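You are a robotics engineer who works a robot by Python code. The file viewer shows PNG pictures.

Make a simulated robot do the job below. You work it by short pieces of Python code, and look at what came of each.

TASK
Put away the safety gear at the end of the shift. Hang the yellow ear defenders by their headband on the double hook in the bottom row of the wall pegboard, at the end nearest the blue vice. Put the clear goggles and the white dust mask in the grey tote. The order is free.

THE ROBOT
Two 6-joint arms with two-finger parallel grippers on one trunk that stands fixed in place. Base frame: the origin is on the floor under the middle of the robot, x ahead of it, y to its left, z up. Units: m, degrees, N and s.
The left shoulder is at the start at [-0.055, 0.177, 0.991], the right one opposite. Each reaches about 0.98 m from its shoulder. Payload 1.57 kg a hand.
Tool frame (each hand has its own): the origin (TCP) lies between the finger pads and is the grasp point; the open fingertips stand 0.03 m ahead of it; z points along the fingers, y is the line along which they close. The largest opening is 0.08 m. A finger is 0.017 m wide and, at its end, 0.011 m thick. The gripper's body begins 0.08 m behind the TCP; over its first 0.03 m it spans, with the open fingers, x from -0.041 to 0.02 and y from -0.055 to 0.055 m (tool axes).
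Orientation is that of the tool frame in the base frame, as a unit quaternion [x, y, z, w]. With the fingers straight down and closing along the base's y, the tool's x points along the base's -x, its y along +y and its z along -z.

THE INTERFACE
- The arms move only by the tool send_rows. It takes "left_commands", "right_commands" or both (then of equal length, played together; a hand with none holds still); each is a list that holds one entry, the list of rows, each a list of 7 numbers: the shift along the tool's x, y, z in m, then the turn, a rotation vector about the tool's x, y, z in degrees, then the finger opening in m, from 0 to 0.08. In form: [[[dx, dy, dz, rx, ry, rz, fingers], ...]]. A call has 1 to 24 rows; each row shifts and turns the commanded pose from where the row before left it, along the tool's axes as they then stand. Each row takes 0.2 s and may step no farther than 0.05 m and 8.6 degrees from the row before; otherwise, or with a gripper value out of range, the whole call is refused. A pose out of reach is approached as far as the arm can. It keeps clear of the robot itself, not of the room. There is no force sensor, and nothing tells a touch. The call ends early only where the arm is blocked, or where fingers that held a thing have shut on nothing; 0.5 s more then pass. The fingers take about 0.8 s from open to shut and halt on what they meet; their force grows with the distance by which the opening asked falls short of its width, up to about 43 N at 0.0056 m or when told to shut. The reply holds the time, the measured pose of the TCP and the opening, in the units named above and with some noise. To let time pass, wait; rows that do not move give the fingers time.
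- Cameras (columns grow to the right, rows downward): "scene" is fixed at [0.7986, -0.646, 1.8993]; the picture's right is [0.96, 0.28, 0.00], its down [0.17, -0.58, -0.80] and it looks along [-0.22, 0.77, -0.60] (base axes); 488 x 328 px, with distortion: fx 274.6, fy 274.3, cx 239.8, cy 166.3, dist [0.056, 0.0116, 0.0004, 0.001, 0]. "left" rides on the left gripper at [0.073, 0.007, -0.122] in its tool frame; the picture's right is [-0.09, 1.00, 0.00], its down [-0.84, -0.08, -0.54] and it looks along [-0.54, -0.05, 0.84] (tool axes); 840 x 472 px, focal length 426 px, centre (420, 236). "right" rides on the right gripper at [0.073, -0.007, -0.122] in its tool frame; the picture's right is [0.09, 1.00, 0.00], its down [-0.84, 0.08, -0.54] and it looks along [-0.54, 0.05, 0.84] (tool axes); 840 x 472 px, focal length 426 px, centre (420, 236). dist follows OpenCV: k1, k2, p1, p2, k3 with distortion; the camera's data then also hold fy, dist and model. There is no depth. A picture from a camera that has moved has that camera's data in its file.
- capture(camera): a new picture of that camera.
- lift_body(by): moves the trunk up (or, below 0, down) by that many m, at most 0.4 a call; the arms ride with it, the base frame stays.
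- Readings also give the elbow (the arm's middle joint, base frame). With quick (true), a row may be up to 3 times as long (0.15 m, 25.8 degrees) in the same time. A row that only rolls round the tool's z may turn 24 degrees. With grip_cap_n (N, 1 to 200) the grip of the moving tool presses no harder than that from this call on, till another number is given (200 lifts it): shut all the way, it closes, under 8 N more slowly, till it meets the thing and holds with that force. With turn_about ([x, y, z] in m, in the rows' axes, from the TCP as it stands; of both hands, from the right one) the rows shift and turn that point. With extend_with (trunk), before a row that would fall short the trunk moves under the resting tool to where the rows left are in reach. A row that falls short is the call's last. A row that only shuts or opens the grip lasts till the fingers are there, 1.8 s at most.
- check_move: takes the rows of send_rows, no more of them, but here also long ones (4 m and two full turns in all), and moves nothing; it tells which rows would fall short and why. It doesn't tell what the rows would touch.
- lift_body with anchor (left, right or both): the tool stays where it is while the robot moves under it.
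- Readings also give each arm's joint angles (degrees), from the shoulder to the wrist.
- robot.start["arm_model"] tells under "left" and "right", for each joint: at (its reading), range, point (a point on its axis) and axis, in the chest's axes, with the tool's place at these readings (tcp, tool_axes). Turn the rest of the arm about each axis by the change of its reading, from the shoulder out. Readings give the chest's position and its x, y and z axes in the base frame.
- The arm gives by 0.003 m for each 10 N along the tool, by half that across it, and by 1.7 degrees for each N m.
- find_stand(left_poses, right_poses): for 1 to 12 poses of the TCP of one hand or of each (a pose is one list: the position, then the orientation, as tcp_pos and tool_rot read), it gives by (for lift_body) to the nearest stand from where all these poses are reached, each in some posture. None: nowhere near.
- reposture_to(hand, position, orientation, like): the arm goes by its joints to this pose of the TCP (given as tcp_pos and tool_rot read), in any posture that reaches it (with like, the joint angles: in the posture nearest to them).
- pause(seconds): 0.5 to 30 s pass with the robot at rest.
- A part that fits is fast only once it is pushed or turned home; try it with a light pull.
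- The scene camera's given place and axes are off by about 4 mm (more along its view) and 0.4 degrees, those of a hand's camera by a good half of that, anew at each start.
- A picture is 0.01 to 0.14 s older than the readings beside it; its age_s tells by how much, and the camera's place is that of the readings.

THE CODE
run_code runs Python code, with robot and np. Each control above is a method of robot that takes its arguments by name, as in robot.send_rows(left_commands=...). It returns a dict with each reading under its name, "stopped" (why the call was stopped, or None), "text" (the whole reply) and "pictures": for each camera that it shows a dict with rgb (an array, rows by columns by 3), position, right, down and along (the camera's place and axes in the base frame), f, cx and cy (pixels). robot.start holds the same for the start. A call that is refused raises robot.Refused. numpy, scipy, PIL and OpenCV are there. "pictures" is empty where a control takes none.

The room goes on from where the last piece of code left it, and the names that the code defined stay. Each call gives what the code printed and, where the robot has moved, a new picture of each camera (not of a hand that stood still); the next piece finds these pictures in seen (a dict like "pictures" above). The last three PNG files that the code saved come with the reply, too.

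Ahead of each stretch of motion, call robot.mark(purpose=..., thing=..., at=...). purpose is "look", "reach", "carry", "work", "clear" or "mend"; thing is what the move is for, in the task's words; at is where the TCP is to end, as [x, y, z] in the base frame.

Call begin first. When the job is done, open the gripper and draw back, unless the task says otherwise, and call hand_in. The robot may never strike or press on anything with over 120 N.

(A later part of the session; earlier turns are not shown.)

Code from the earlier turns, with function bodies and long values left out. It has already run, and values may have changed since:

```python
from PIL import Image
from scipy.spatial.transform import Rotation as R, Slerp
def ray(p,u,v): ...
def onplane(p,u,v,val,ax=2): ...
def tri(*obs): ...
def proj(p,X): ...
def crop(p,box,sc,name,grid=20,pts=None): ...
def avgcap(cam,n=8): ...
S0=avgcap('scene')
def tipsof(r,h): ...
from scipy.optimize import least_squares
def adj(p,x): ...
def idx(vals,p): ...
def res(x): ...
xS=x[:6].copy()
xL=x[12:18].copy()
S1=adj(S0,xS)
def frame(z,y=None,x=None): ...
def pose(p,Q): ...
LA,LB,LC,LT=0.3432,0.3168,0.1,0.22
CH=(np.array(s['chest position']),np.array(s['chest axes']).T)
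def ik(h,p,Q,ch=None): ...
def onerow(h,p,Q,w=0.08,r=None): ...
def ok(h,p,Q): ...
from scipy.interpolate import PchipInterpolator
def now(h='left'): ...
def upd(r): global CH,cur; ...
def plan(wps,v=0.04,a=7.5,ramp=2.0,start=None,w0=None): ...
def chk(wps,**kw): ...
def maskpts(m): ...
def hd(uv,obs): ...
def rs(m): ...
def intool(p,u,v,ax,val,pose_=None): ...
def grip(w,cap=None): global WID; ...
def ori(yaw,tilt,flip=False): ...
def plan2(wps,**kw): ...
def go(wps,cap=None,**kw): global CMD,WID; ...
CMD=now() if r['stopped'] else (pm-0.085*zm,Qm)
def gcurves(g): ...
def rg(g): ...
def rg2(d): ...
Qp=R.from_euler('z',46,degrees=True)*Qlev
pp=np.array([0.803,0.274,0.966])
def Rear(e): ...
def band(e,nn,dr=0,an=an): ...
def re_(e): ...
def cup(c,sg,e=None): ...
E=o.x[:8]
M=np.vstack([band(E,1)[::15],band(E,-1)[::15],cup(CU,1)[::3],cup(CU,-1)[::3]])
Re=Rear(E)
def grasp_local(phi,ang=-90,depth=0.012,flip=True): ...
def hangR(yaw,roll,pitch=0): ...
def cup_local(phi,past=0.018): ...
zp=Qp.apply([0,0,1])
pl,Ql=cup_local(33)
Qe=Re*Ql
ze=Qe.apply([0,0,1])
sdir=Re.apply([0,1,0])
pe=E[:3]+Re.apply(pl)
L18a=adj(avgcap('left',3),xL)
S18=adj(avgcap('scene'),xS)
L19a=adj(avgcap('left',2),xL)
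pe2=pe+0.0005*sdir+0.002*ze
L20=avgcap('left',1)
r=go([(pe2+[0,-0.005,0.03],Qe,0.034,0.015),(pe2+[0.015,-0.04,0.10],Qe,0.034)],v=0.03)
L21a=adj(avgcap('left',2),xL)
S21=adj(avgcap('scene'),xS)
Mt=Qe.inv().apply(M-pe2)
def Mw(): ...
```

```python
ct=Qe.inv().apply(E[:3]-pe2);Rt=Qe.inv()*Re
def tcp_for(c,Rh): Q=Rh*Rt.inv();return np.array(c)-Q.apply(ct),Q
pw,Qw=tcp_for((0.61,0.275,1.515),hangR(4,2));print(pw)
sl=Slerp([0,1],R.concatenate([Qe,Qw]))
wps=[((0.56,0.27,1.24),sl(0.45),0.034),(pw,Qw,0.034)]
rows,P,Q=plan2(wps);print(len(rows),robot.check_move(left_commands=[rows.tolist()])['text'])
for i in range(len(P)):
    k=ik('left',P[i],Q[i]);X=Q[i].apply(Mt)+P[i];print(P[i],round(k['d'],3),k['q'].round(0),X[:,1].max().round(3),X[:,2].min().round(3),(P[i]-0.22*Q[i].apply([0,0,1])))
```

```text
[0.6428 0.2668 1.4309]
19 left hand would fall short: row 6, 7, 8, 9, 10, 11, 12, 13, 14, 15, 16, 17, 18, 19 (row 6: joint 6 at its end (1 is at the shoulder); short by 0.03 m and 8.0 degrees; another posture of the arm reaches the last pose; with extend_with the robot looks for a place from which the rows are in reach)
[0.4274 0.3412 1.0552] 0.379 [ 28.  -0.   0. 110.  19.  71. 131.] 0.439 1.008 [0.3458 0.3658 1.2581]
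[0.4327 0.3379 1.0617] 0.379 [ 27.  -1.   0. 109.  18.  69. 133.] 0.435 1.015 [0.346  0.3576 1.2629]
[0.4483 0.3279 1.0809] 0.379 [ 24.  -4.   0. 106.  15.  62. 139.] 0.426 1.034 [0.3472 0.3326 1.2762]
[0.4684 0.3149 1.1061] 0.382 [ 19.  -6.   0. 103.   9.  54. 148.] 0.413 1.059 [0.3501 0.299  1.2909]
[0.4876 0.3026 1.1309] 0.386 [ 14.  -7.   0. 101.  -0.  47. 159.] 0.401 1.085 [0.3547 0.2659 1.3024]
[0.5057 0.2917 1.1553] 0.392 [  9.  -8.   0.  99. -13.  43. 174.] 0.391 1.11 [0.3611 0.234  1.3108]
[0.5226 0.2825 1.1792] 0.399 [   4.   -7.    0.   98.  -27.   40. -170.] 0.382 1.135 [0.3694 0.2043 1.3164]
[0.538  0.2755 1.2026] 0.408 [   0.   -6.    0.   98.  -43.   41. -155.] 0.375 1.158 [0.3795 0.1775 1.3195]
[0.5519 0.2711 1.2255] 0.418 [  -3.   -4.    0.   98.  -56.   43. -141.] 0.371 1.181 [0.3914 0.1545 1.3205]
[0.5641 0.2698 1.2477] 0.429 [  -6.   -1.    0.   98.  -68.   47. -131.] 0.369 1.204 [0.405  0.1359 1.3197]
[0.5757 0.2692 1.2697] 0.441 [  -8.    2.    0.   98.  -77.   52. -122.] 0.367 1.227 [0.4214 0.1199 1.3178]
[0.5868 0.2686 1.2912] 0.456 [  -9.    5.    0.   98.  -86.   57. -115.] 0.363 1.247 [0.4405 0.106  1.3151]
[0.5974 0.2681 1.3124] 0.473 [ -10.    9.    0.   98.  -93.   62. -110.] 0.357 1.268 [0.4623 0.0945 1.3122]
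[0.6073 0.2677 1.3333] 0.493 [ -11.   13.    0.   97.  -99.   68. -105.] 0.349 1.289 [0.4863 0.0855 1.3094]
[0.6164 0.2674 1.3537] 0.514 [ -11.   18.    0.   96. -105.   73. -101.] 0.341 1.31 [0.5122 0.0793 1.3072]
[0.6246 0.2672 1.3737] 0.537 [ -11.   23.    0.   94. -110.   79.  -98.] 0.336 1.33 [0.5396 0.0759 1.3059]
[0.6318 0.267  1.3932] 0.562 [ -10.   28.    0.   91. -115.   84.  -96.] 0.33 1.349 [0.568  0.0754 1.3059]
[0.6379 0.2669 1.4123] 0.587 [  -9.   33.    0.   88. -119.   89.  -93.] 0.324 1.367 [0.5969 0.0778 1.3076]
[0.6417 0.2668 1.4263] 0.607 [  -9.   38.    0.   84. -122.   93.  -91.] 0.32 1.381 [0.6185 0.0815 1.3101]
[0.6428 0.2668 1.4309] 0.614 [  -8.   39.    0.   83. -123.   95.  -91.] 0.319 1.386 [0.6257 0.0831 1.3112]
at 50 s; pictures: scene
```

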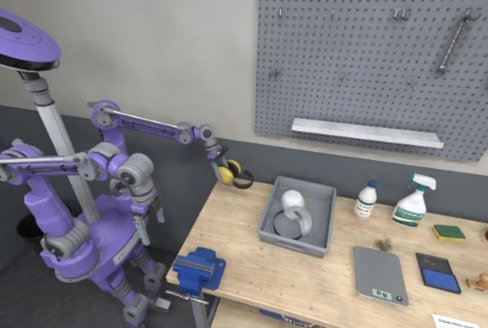

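```python
def fk(q):
    c,A=CH;q1,q2,_,q4=np.radians(q[:4]);Rz=R.from_euler('z',q1).as_matrix()
    w=np.array([0.03,0.1766,0])+Rz@np.array([LA*np.sin(q2)+LB*np.sin(q4)+LC,0,LA*np.cos(q2)+LB*np.cos(q4)])
    Mx=Rz@R.from_euler('XYX',[-q[4],q[5],-q[6]],degrees=True).as_matrix()@np.array([[0,0,1],[0,1,0],[-1,0,0.]])
    return c+A@(w+LT*Mx[:,2]),R.from_matrix(A@Mx)
qa=ik('left',*CMD)['q'];qb=ik('left',pw,Qw)['q'].copy();qb[4]+=180;qb[5]*=-1;qb[6]+=180;print(qa,qb,fk(qb)[0])
for u in np.linspace(0,1,13):
    p,Q=fk(qa+u*(qb-qa));X=Q.apply(Mt)+p;dl=(pw-CMD[0])/np.linalg.norm(pw-CMD[0])
    print(round(u,2),p,'min',X.min(0),'max',X.max(0),'off line',np.linalg.norm(np.cross(p-CMD[0],dl)).round(3))
A_=onplane(S1,294.3,117.3,0.48,1);print('shelf',A_,onplane(S1,291,129.5,A_[2]-0.003))
```

```text
[ 28.4805  -0.0525   0.     110.0623  18.7836  70.9078 131.3559] [ -8.4902  39.3535   0.      82.5332  56.6111 -94.789   89.1098] [0.6428 0.2668 1.431 ]
0.0 [0.4274 0.3412 1.0552] min [0.3834 0.2987 1.008 ] max [0.5726 0.4387 1.0895] off line 0.0
0.08 [0.5033 0.3458 1.0871] min [0.4601 0.3007 1.0404] max [0.6499 0.4436 1.133 ] off line 0.052
0.17 [0.5717 0.3467 1.1277] min [0.5313 0.2994 1.0834] max [0.7174 0.4445 1.1843] off line 0.094
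0.25 [0.6302 0.3449 1.1746] min [0.5897 0.2963 1.1303] max [0.7677 0.4422 1.2595] off line 0.123
0.33 [0.6767 0.3415 1.2247] min [0.6374 0.2926 1.1821] max [0.8009 0.438  1.3328] off line 0.14
0.42 [0.7105 0.3375 1.2748] min [0.6642 0.2893 1.2323] max [0.8182 0.4332 1.4003] off line 0.146
0.5 [0.7313 0.3331 1.322 ] min [0.6741 0.2868 1.2798] max [0.8222 0.4273 1.459 ] off line 0.143
0.58 [0.7397 0.3284 1.3633] min [0.6708 0.285  1.3216] max [0.8155 0.42   1.5068] off line 0.132
0.67 [0.7367 0.3228 1.3965] min [0.6577 0.2834 1.3537] max [0.7997 0.4098 1.5426] off line 0.114
0.75 [0.7239 0.3152 1.4202] min [0.6367 0.2809 1.3767] max [0.7756 0.3961 1.5661] off line 0.092
0.83 [0.7028 0.3043 1.4336] min [0.6101 0.2697 1.3898] max [0.7441 0.3777 1.5789] off line 0.066
0.92 [0.6752 0.2887 1.4369] min [0.5796 0.2536 1.3924] max [0.7064 0.3524 1.5801] off line 0.036
1.0 [0.6428 0.2668 1.431 ] min [0.5462 0.2316 1.386 ] max [0.6686 0.3188 1.5709] off line 0.0
shelf [0.727  0.48   1.3258] [0.7269 0.3743 1.3228]
at 50 s; pictures: none, as the robot has not moved
```

```python
def wristpath(n=23):
    k=np.arange(n)+0.5;sp=np.minimum(1,np.minimum(k,n-k)/1.5);u=np.r_[0,np.cumsum(sp)]/sp.sum()
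    fp=PchipInterpolator([0,0.45,1],[CMD[0],[0.575,0.245,1.25],pw]);P=fp(u);Qs=[];qs=[];x=qa[[0,1,3]]
    for ui,p in zip(u,P):
        wq=qa[4:]+ui*(qb[4:]-qa[4:]);f=lambda x:np.r_[x[0],x[1],0,x[2],wq]
        x=least_squares(lambda x:(fk(f(x))[0]-p)*1000,x).x;qs.append(f(x));Qs.append(fk(f(x))[1])
    rows=np.array([np.r_[Qs[i].inv().apply(P[i+1]-P[i]),(Qs[i].inv()*Qs[i+1]).as_rotvec(degrees=True),0.034] for i in range(n)])
    return rows,P,Qs,qs
rows,P,Qs,qs=wristpath(22)
print(np.linalg.norm(rows[:,3:6],axis=1).max(),robot.check_move(left_commands=[rows.tolist()])['text'])
for p,Q,q in list(zip(P,Qs,qs))[::2]:
    X=Q.apply(Mt)+p;print(p,q.round(0),X.max(0))
```

```text
8.472203529758437 every row is in reach
[0.4274 0.3412 1.0552] [ 28.  -0.   0. 110.  19.  71. 131.] [0.5726 0.4387 1.0895]
[0.4541 0.3203 1.0858] [ 25.  -4.   0. 107.  21.  60. 129.] [0.6    0.4179 1.1292]
[0.4918 0.2912 1.1303] [ 20.  -9.   0. 105.  25.  44. 125.] [0.638  0.3887 1.1853]
[0.5256 0.2672 1.1727] [ 15. -10.   0. 106.  29.  28. 120.] [0.662  0.3643 1.2601]
[0.5539 0.2509 1.2129] [ 10.  -9.   0. 108.  32.  12. 116.] [0.6732 0.3474 1.326 ]
[0.5753 0.245  1.2506] [  6.  -6.   0. 111.  36.  -4. 112.] [0.6742 0.3403 1.3816]
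[0.5926 0.2451 1.2863] [  2.  -1.   0. 113.  40. -20. 108.] [0.6722 0.3394 1.4277]
[0.6088 0.246  1.3205] [ -2.   6.   0. 112.  43. -36. 104.] [0.6729 0.3378 1.4663]
[0.6229 0.2483 1.3532] [ -5.  13.   0. 109.  47. -52. 100.] [0.6746 0.3343 1.4992]
[0.6339 0.2527 1.384 ] [ -7.  21.   0. 103.  51. -68.  96.] [0.6747 0.3303 1.5291]
[0.6409 0.26   1.4129] [ -9.  31.   0.  93.  54. -84.  92.] [0.671  0.3241 1.5554]
[0.6428 0.2668 1.4309] [ -8.  39.   0.  83.  57. -95.  89.] [0.6686 0.3188 1.5709]
at 50 s; pictures: scene
```

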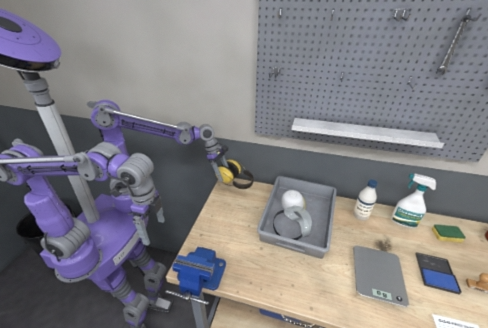

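```python
robot.mark(purpose='carry',thing='yellow ear defenders',at=[0.663,0.43,1.385])
r=robot.send_rows(left_commands=[rows.tolist()]);upd(r);print(r['text'])
CMD=now() if (r['stopped'] or 'out of reach' in r['text']) else (pw,Qw)
L22=avgcap('left',4);S22=adj(avgcap('scene'),xS)
HK=np.array([[x_,y_,z_] for x_ in (0.617,0.641) for y_,z_ in [(0.477,1.535),(0.477,1.5145),(0.412,1.519),(0.397,1.539)]])
crop(L22,(100,0,600,200),2.6,'b.png',20,HK);crop(S22,(230,40,320,150),9,'c.png',10,Mw()[:94])
```

```text
t 55.4 stopped None pos [0.6446, 0.2671, 1.4298] rot [0.357, 0.315, 0.639, -0.605] w 0.0504 q [-8.5, 39.7, 0.0, 82.5, 56.5, -94.9, 89.4]
t: 55.4
left_tcp_pos: [0.6446, 0.2671, 1.4298]
left_tool_rot: [0.357, 0.315, 0.639, -0.605]
left_width: 0.0504
left_joint angles: [-8.5, 39.7, 0.0, 82.5, 56.5, -94.9, 89.4]
left_elbow: [0.2162, 0.143, 1.2989]
right_tcp_pos: [0.3798, -0.1762, 1.2345]
right_tool_rot: [0.0, 1.0, 0.0, 0.002]
right_width: 0.0799
right_joint angles: [0.1, -5.8, 0.0, 73.2, 0.0, 85.9, 0.0]
right_elbow: [-0.0291, -0.1769, 1.3902]
left joints allow a turn about the tool's z of: [260.0, -80.0]
trunk travel left (down, up): [-0.327, 0.0]
chest position: [-0.0486, -0.0003, 1.0499]
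chest axes: [[0.9977, -0.0001, -0.0678], [0.0, 1.0, -0.0001], [0.0678, 0.0001, 0.9977]]
at 55 s; pictures: scene, left, b.png, c.png
```

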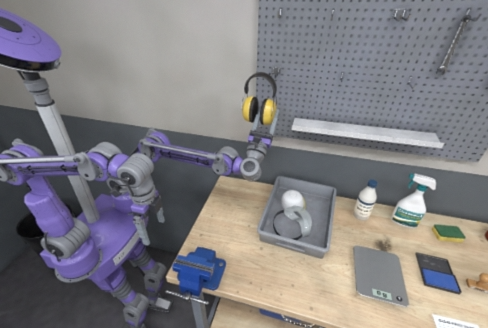

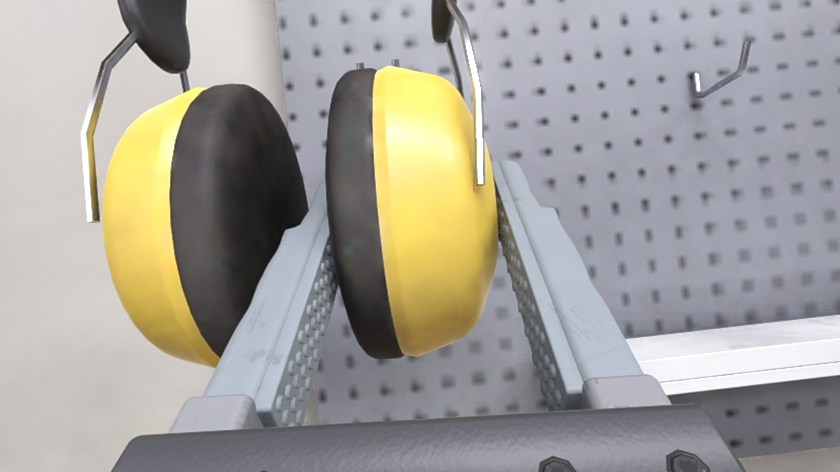

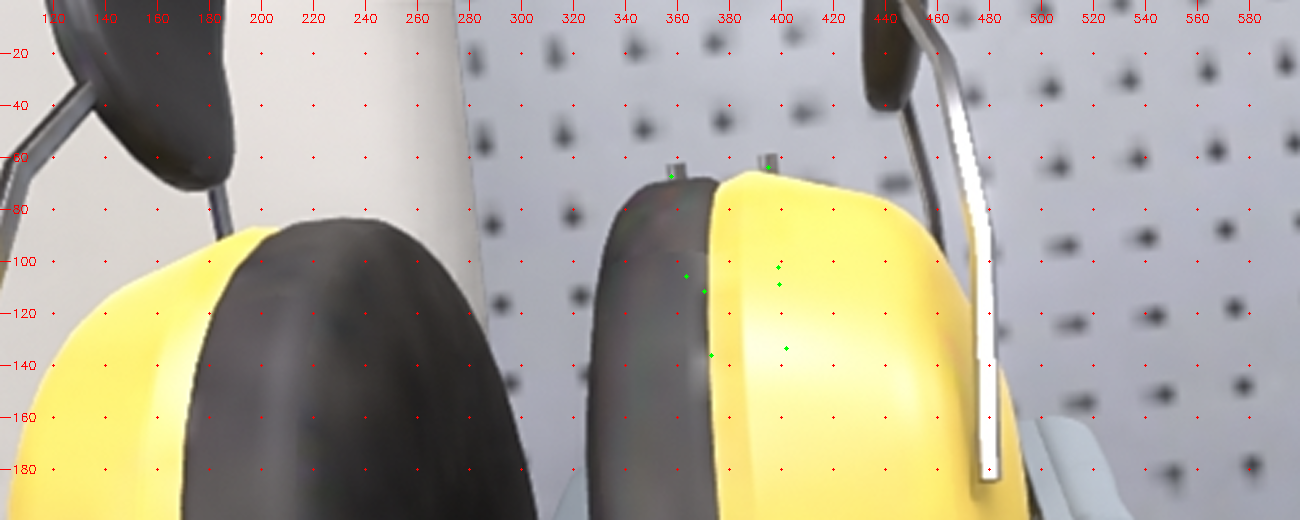

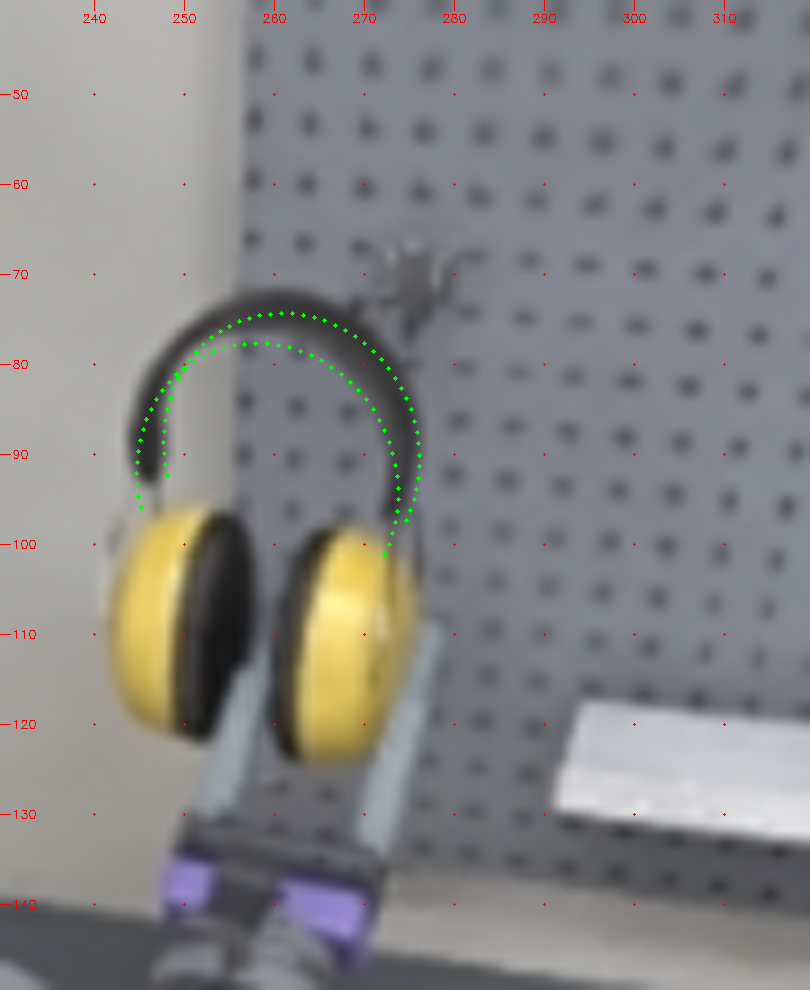

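```python
print('tips',tri((L22,359.5,63),(S22,269,72.7)),tri((L22,395,59),(S22,275.5,73.2)))
print('hook2 base',tri((L22,696,74),(S22,342.3,72)))
hl={(-3,0):(292,116.5),(-2,0):(323,113.5),(-3,1):(289,86),(-2,1):(319.7,82.7),(-3,2):(285.7,55),(-2,2):(316.3,52),(-1,2):(347,49),(0,2):(377.7,46),(-2,3):(313,21),(-1,3):(343.7,18.7),(0,3):(374.3,16),(4,2):(503.7,33),(5,2):(534,30),(6,2):(564,27),(4,1):(507.3,63.5),(5,1):(537.3,60.3),(6,1):(567.5,57.3),(5,0):(540.7,90.7),(6,0):(570.7,87.7),(6,-1):(574.3,118),(6,-2):(577.7,148)}
def rb(x): return (proj(L22,np.array([[x[0]+i*0.0254,x[1],x[2]+j*0.0254] for i,j in hl]))-np.array(list(hl.values()))).ravel()
o=least_squares(rb,[0.629,0.48,1.537]);print('board',o.x,np.std(o.fun))
for k,uv in [((-2,1),(263.6,60)),((-2,0),(263.2,66.5)),((0,2),(276.5,54.2)),((6,1),(315.7,63.6))]: print(k,tri((L22,*hl[k]),(S22,*uv)))
for y in (0.39,0.4): print(onplane(L22,359.5,63,y,1),onplane(L22,395,59,y,1))
print('shelf',onplane(L22,640,339,o.x[1],1),tri((L22,668,393),(S22,300,131)))
```

```text
tips (array([0.6178, 0.3956, 1.5414]), [0.0008, 0.0008]) (array([0.6416, 0.3957, 1.5415]), [0.0002, 0.0002])
hook2 base (array([0.8836, 0.4682, 1.538 ]), [0.0025, 0.0025])
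board [0.63   0.4703 1.5354] 0.8249396199402973
(-2, 1) (array([0.5782, 0.4747, 1.5622]), [0.0001, 0.0001])
(-2, 0) (array([0.578 , 0.4749, 1.5368]), [0.0004, 0.0004])
(0, 2) (array([0.6285, 0.474 , 1.5875]), [0.0003, 0.0003])
(6, 1) (array([0.7819, 0.4715, 1.5624]), [0.0013, 0.0013])
[0.6191 0.39   1.5388] [0.6413 0.39   1.5391]
[0.6183 0.4    1.5431] [0.6414 0.4    1.5435]
shelf [0.8165 0.4703 1.3259] (array([0.7652, 0.3494, 1.3329]), [0.0021, 0.0021])
at 55 s; pictures: none, as the robot has not moved
```

```python
Rh=hangR(5,2.5,2)
p1,Qh=tcp_for((0.627,0.35,1.511),Rh);p2,_=tcp_for((0.629,0.424,1.505),Rh);p3,_=tcp_for((0.629,0.429,1.488),Rh);p4,_=tcp_for((0.629,0.429,1.470),Rh)
robot.mark(purpose='carry',thing='yellow ear defenders',at=p4.tolist())
r=go([(p1,Qh,0.034,0.03),(p2,Qh,0.034,0.018),(p3,Qh,0.034,0.009),(p4,Qh,0.034,0.007)])
L23=avgcap('left',3);S23=adj(avgcap('scene',12),xS)
HK=np.array([[x_,y_,z_] for x_ in (0.618,0.6415) for y_,z_ in [(0.471,1.537),(0.471,1.516),(0.408,1.520),(0.395,1.541)]])
crop(S23,(240,45,320,150),10,'c.png',10);crop(S23,(250,55,300,100),18,'b.png',10,np.vstack([Mw()[:94],HK]))
```

```text
13 rows, dmax 0.62 every row is in reach
t 58.2 stopped None pos [0.6618, 0.4153, 1.3869] rot [0.375, 0.318, 0.632, -0.599] w 0.0504 q [4.7, 41.5, 0.0, 87.9, 58.2, -82.6, 95.9]
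err [ 0.0011 -0.0021  0.001 ] [0.1528 0.199  0.3929]
at 58 s; pictures: scene, left, c.png, b.png
```

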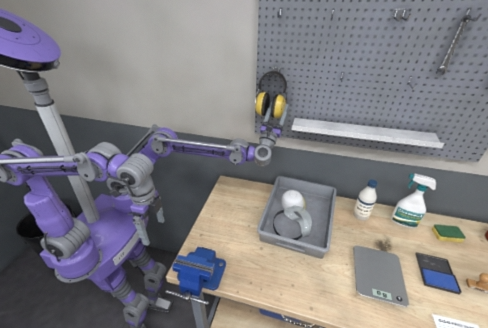

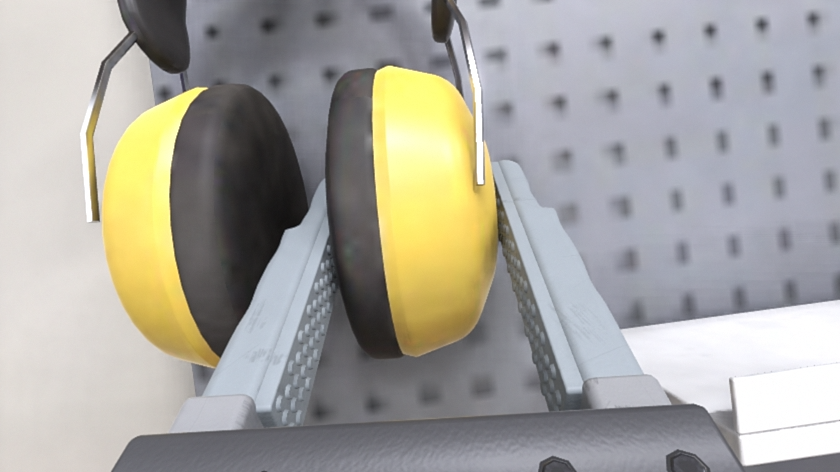

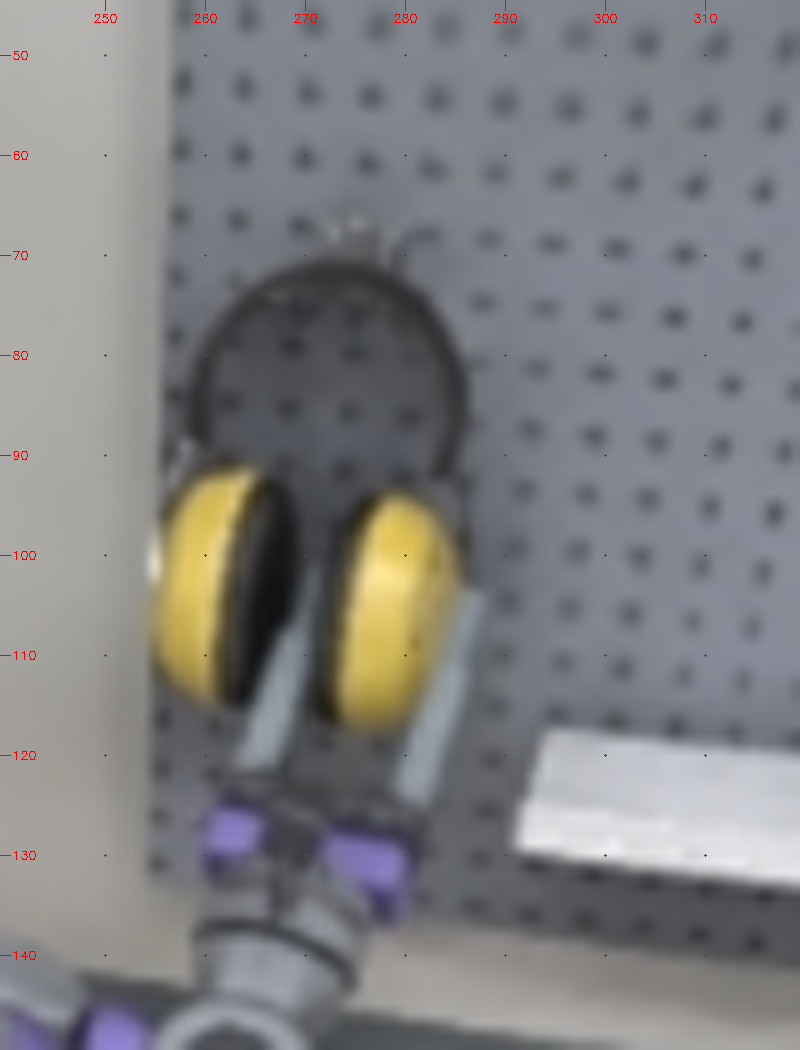

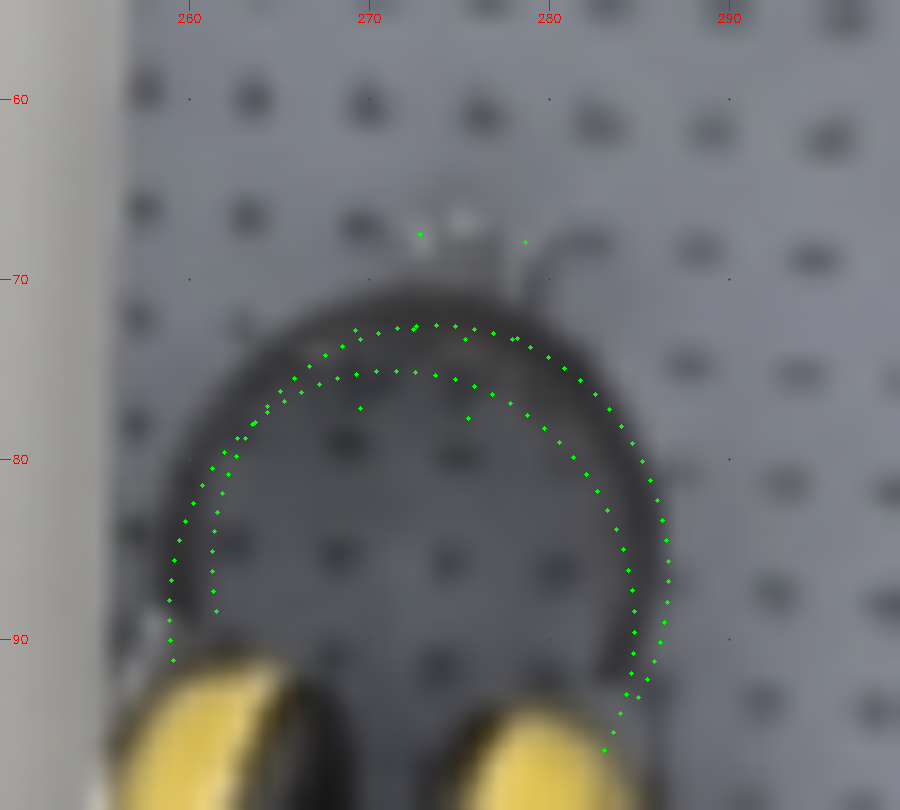

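```python
p5=p4+[0.001,-0.0005,-0.005]
robot.mark(purpose='carry',thing='yellow ear defenders',at=p5.tolist())
r=go([(p5,Qh,0.034)],v=0.004)
Image.fromarray(avgcap('left',1)['rgb']).save('a.png')
zh=Qh.apply([0,0,1])
robot.mark(purpose='clear',thing='yellow ear defenders',at=(p5-0.15*zh).tolist())
p6=p5+Qh.apply([0,0.002,0])
r=go([(p6,Qh,0.064)],w0=0.06)
S24=adj(avgcap('scene',12),xS);crop(S24,(240,45,320,150),10,'c.png',10)
```

```text
3 rows, dmax 0.605 every row is in reach
t 59.1 stopped None pos [0.6622, 0.4151, 1.3849] rot [0.38, 0.312, 0.63, -0.601] w 0.0504 q [4.8, 41.3, 0.0, 88.4, 58.1, -81.9, 95.2]
err [ 0.0005 -0.0018  0.004 ] [0.2607 1.1313 0.2339]
2 rows, dmax 0.605 every row is in reach
t 59.9 stopped None pos [0.6648, 0.417, 1.3814] rot [0.376, 0.317, 0.634, -0.597] w 0.0645 q [4.8, 42.2, 0.0, 88.2, 58.2, -82.4, 96.1]
err [0.0012 0.0002 0.0006] [0.1441 0.1808 0.0314]
at 60 s; pictures: scene, left, a.png, c.png
```

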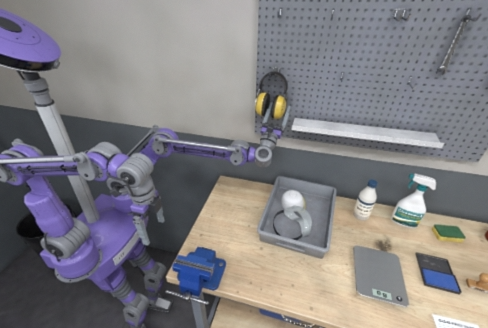

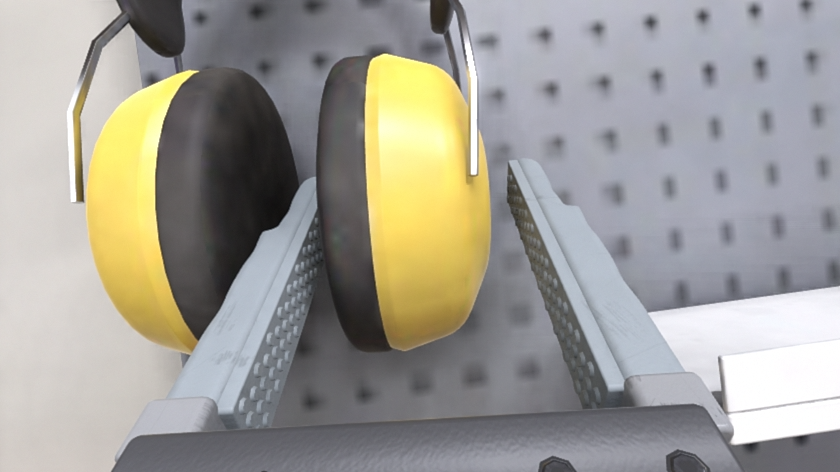

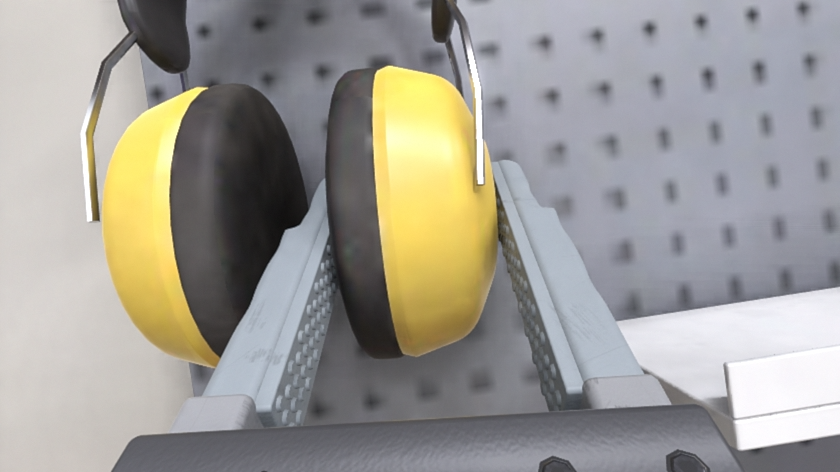

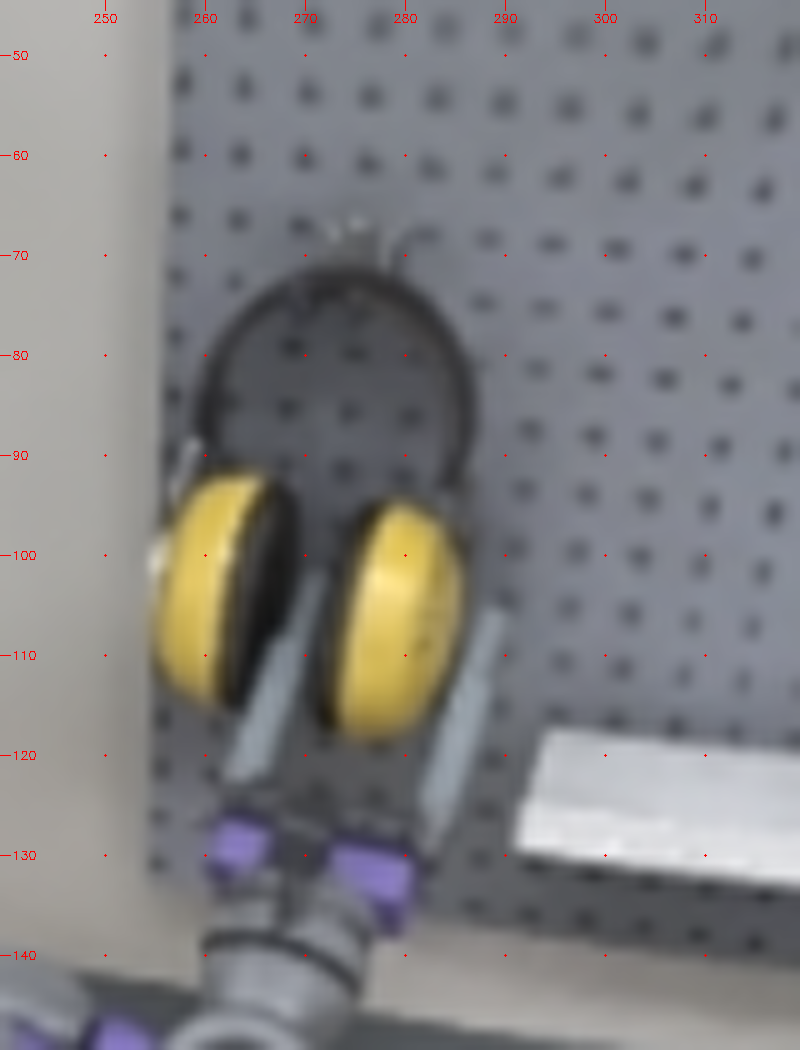

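```python
pf=np.array([0.625,0.235,1.37])
robot.mark(purpose='clear',thing='yellow ear defenders',at=pf.tolist())
r=go([(p6-0.045*zh,Qh,0.064,0.018),(p6-0.08*zh,Qh,0.064,0.022),(pf,R.from_euler('x',6,degrees=True)*Qh,0.08,0.035)])
L25=avgcap('left',3);S25=adj(avgcap('scene',12),xS)
crop(L25,(300,20,560,300),4,'a.png',0)
crop(S25,(160,40,400,310),4,'b.png',0)
df=np.abs(S25['rgb'].astype(float)-S0['rgb']).max(2);Image.fromarray(np.clip(df*4,0,255).astype(np.uint8)).resize((976,656)).save('c.png')
```

```text
9 rows, dmax 0.605 every row is in reach
t 62.2 stopped None pos [0.6253, 0.2349, 1.3721] rot [0.345, 0.286, 0.651, -0.613] w 0.0784 q [-10.8, 36.6, 0.0, 97.5, 52.6, -95.3, 87.2]
err [ 0.0003 -0.0001  0.0021] [-0.1752 -0.0949 -0.1747]
at 62 s; pictures: scene, left, a.png, b.png, c.png
```

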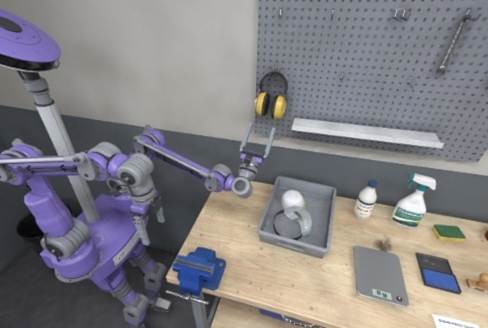

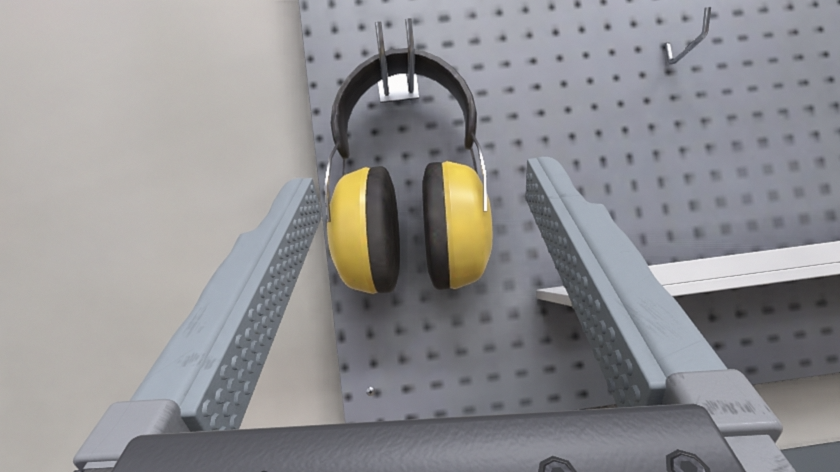

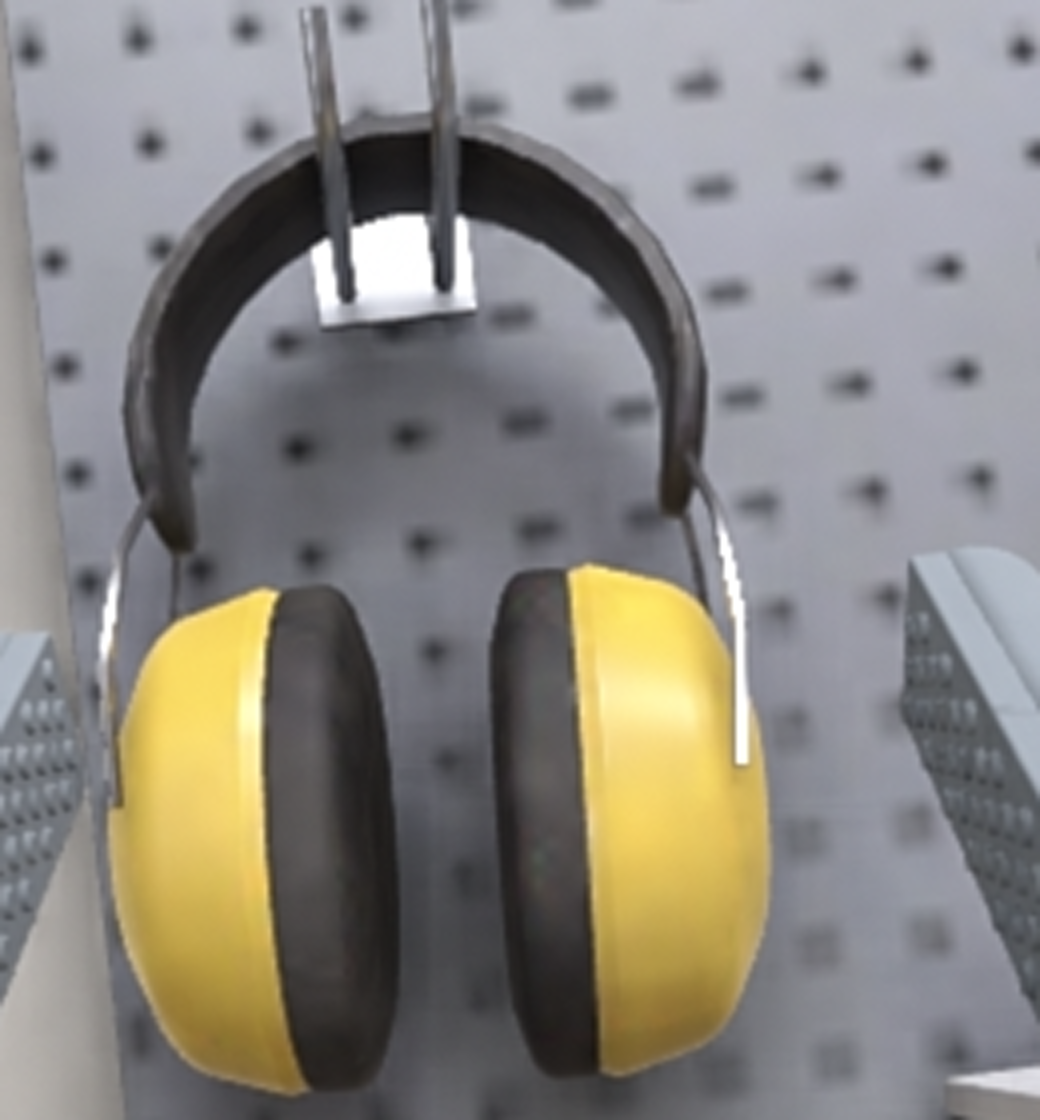

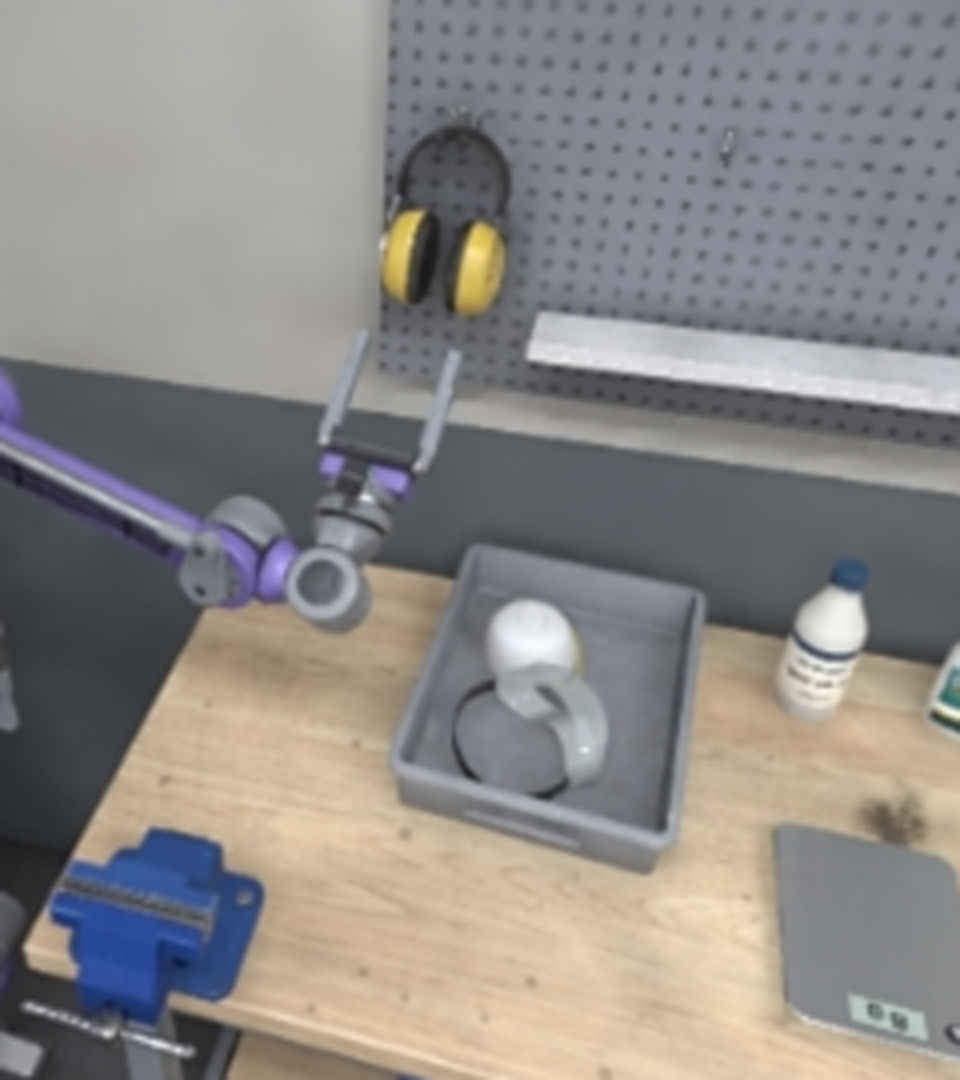

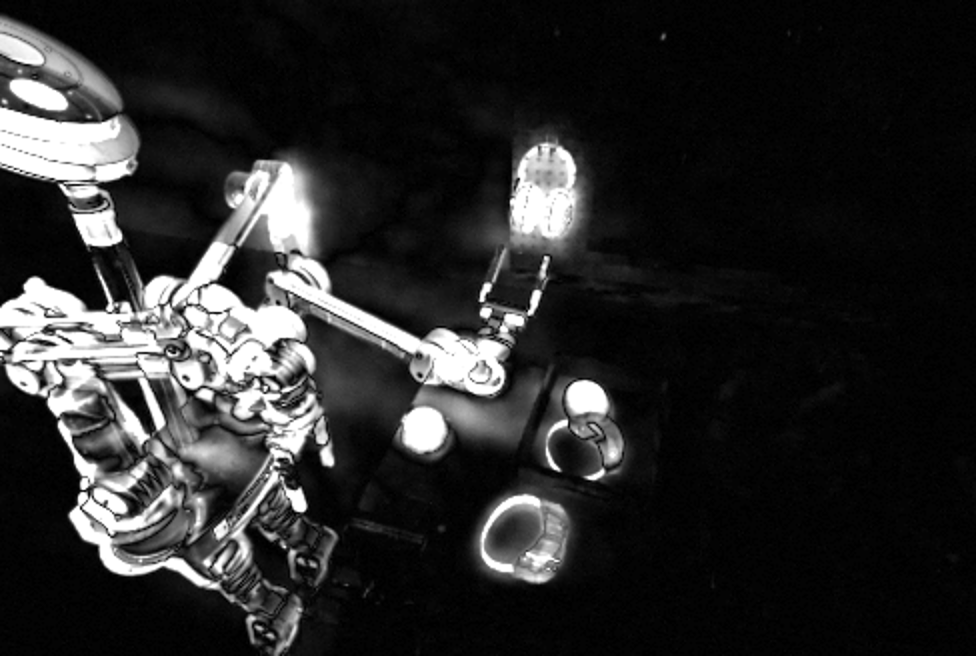

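Request:
hand_in()

```text
Handed in.
```

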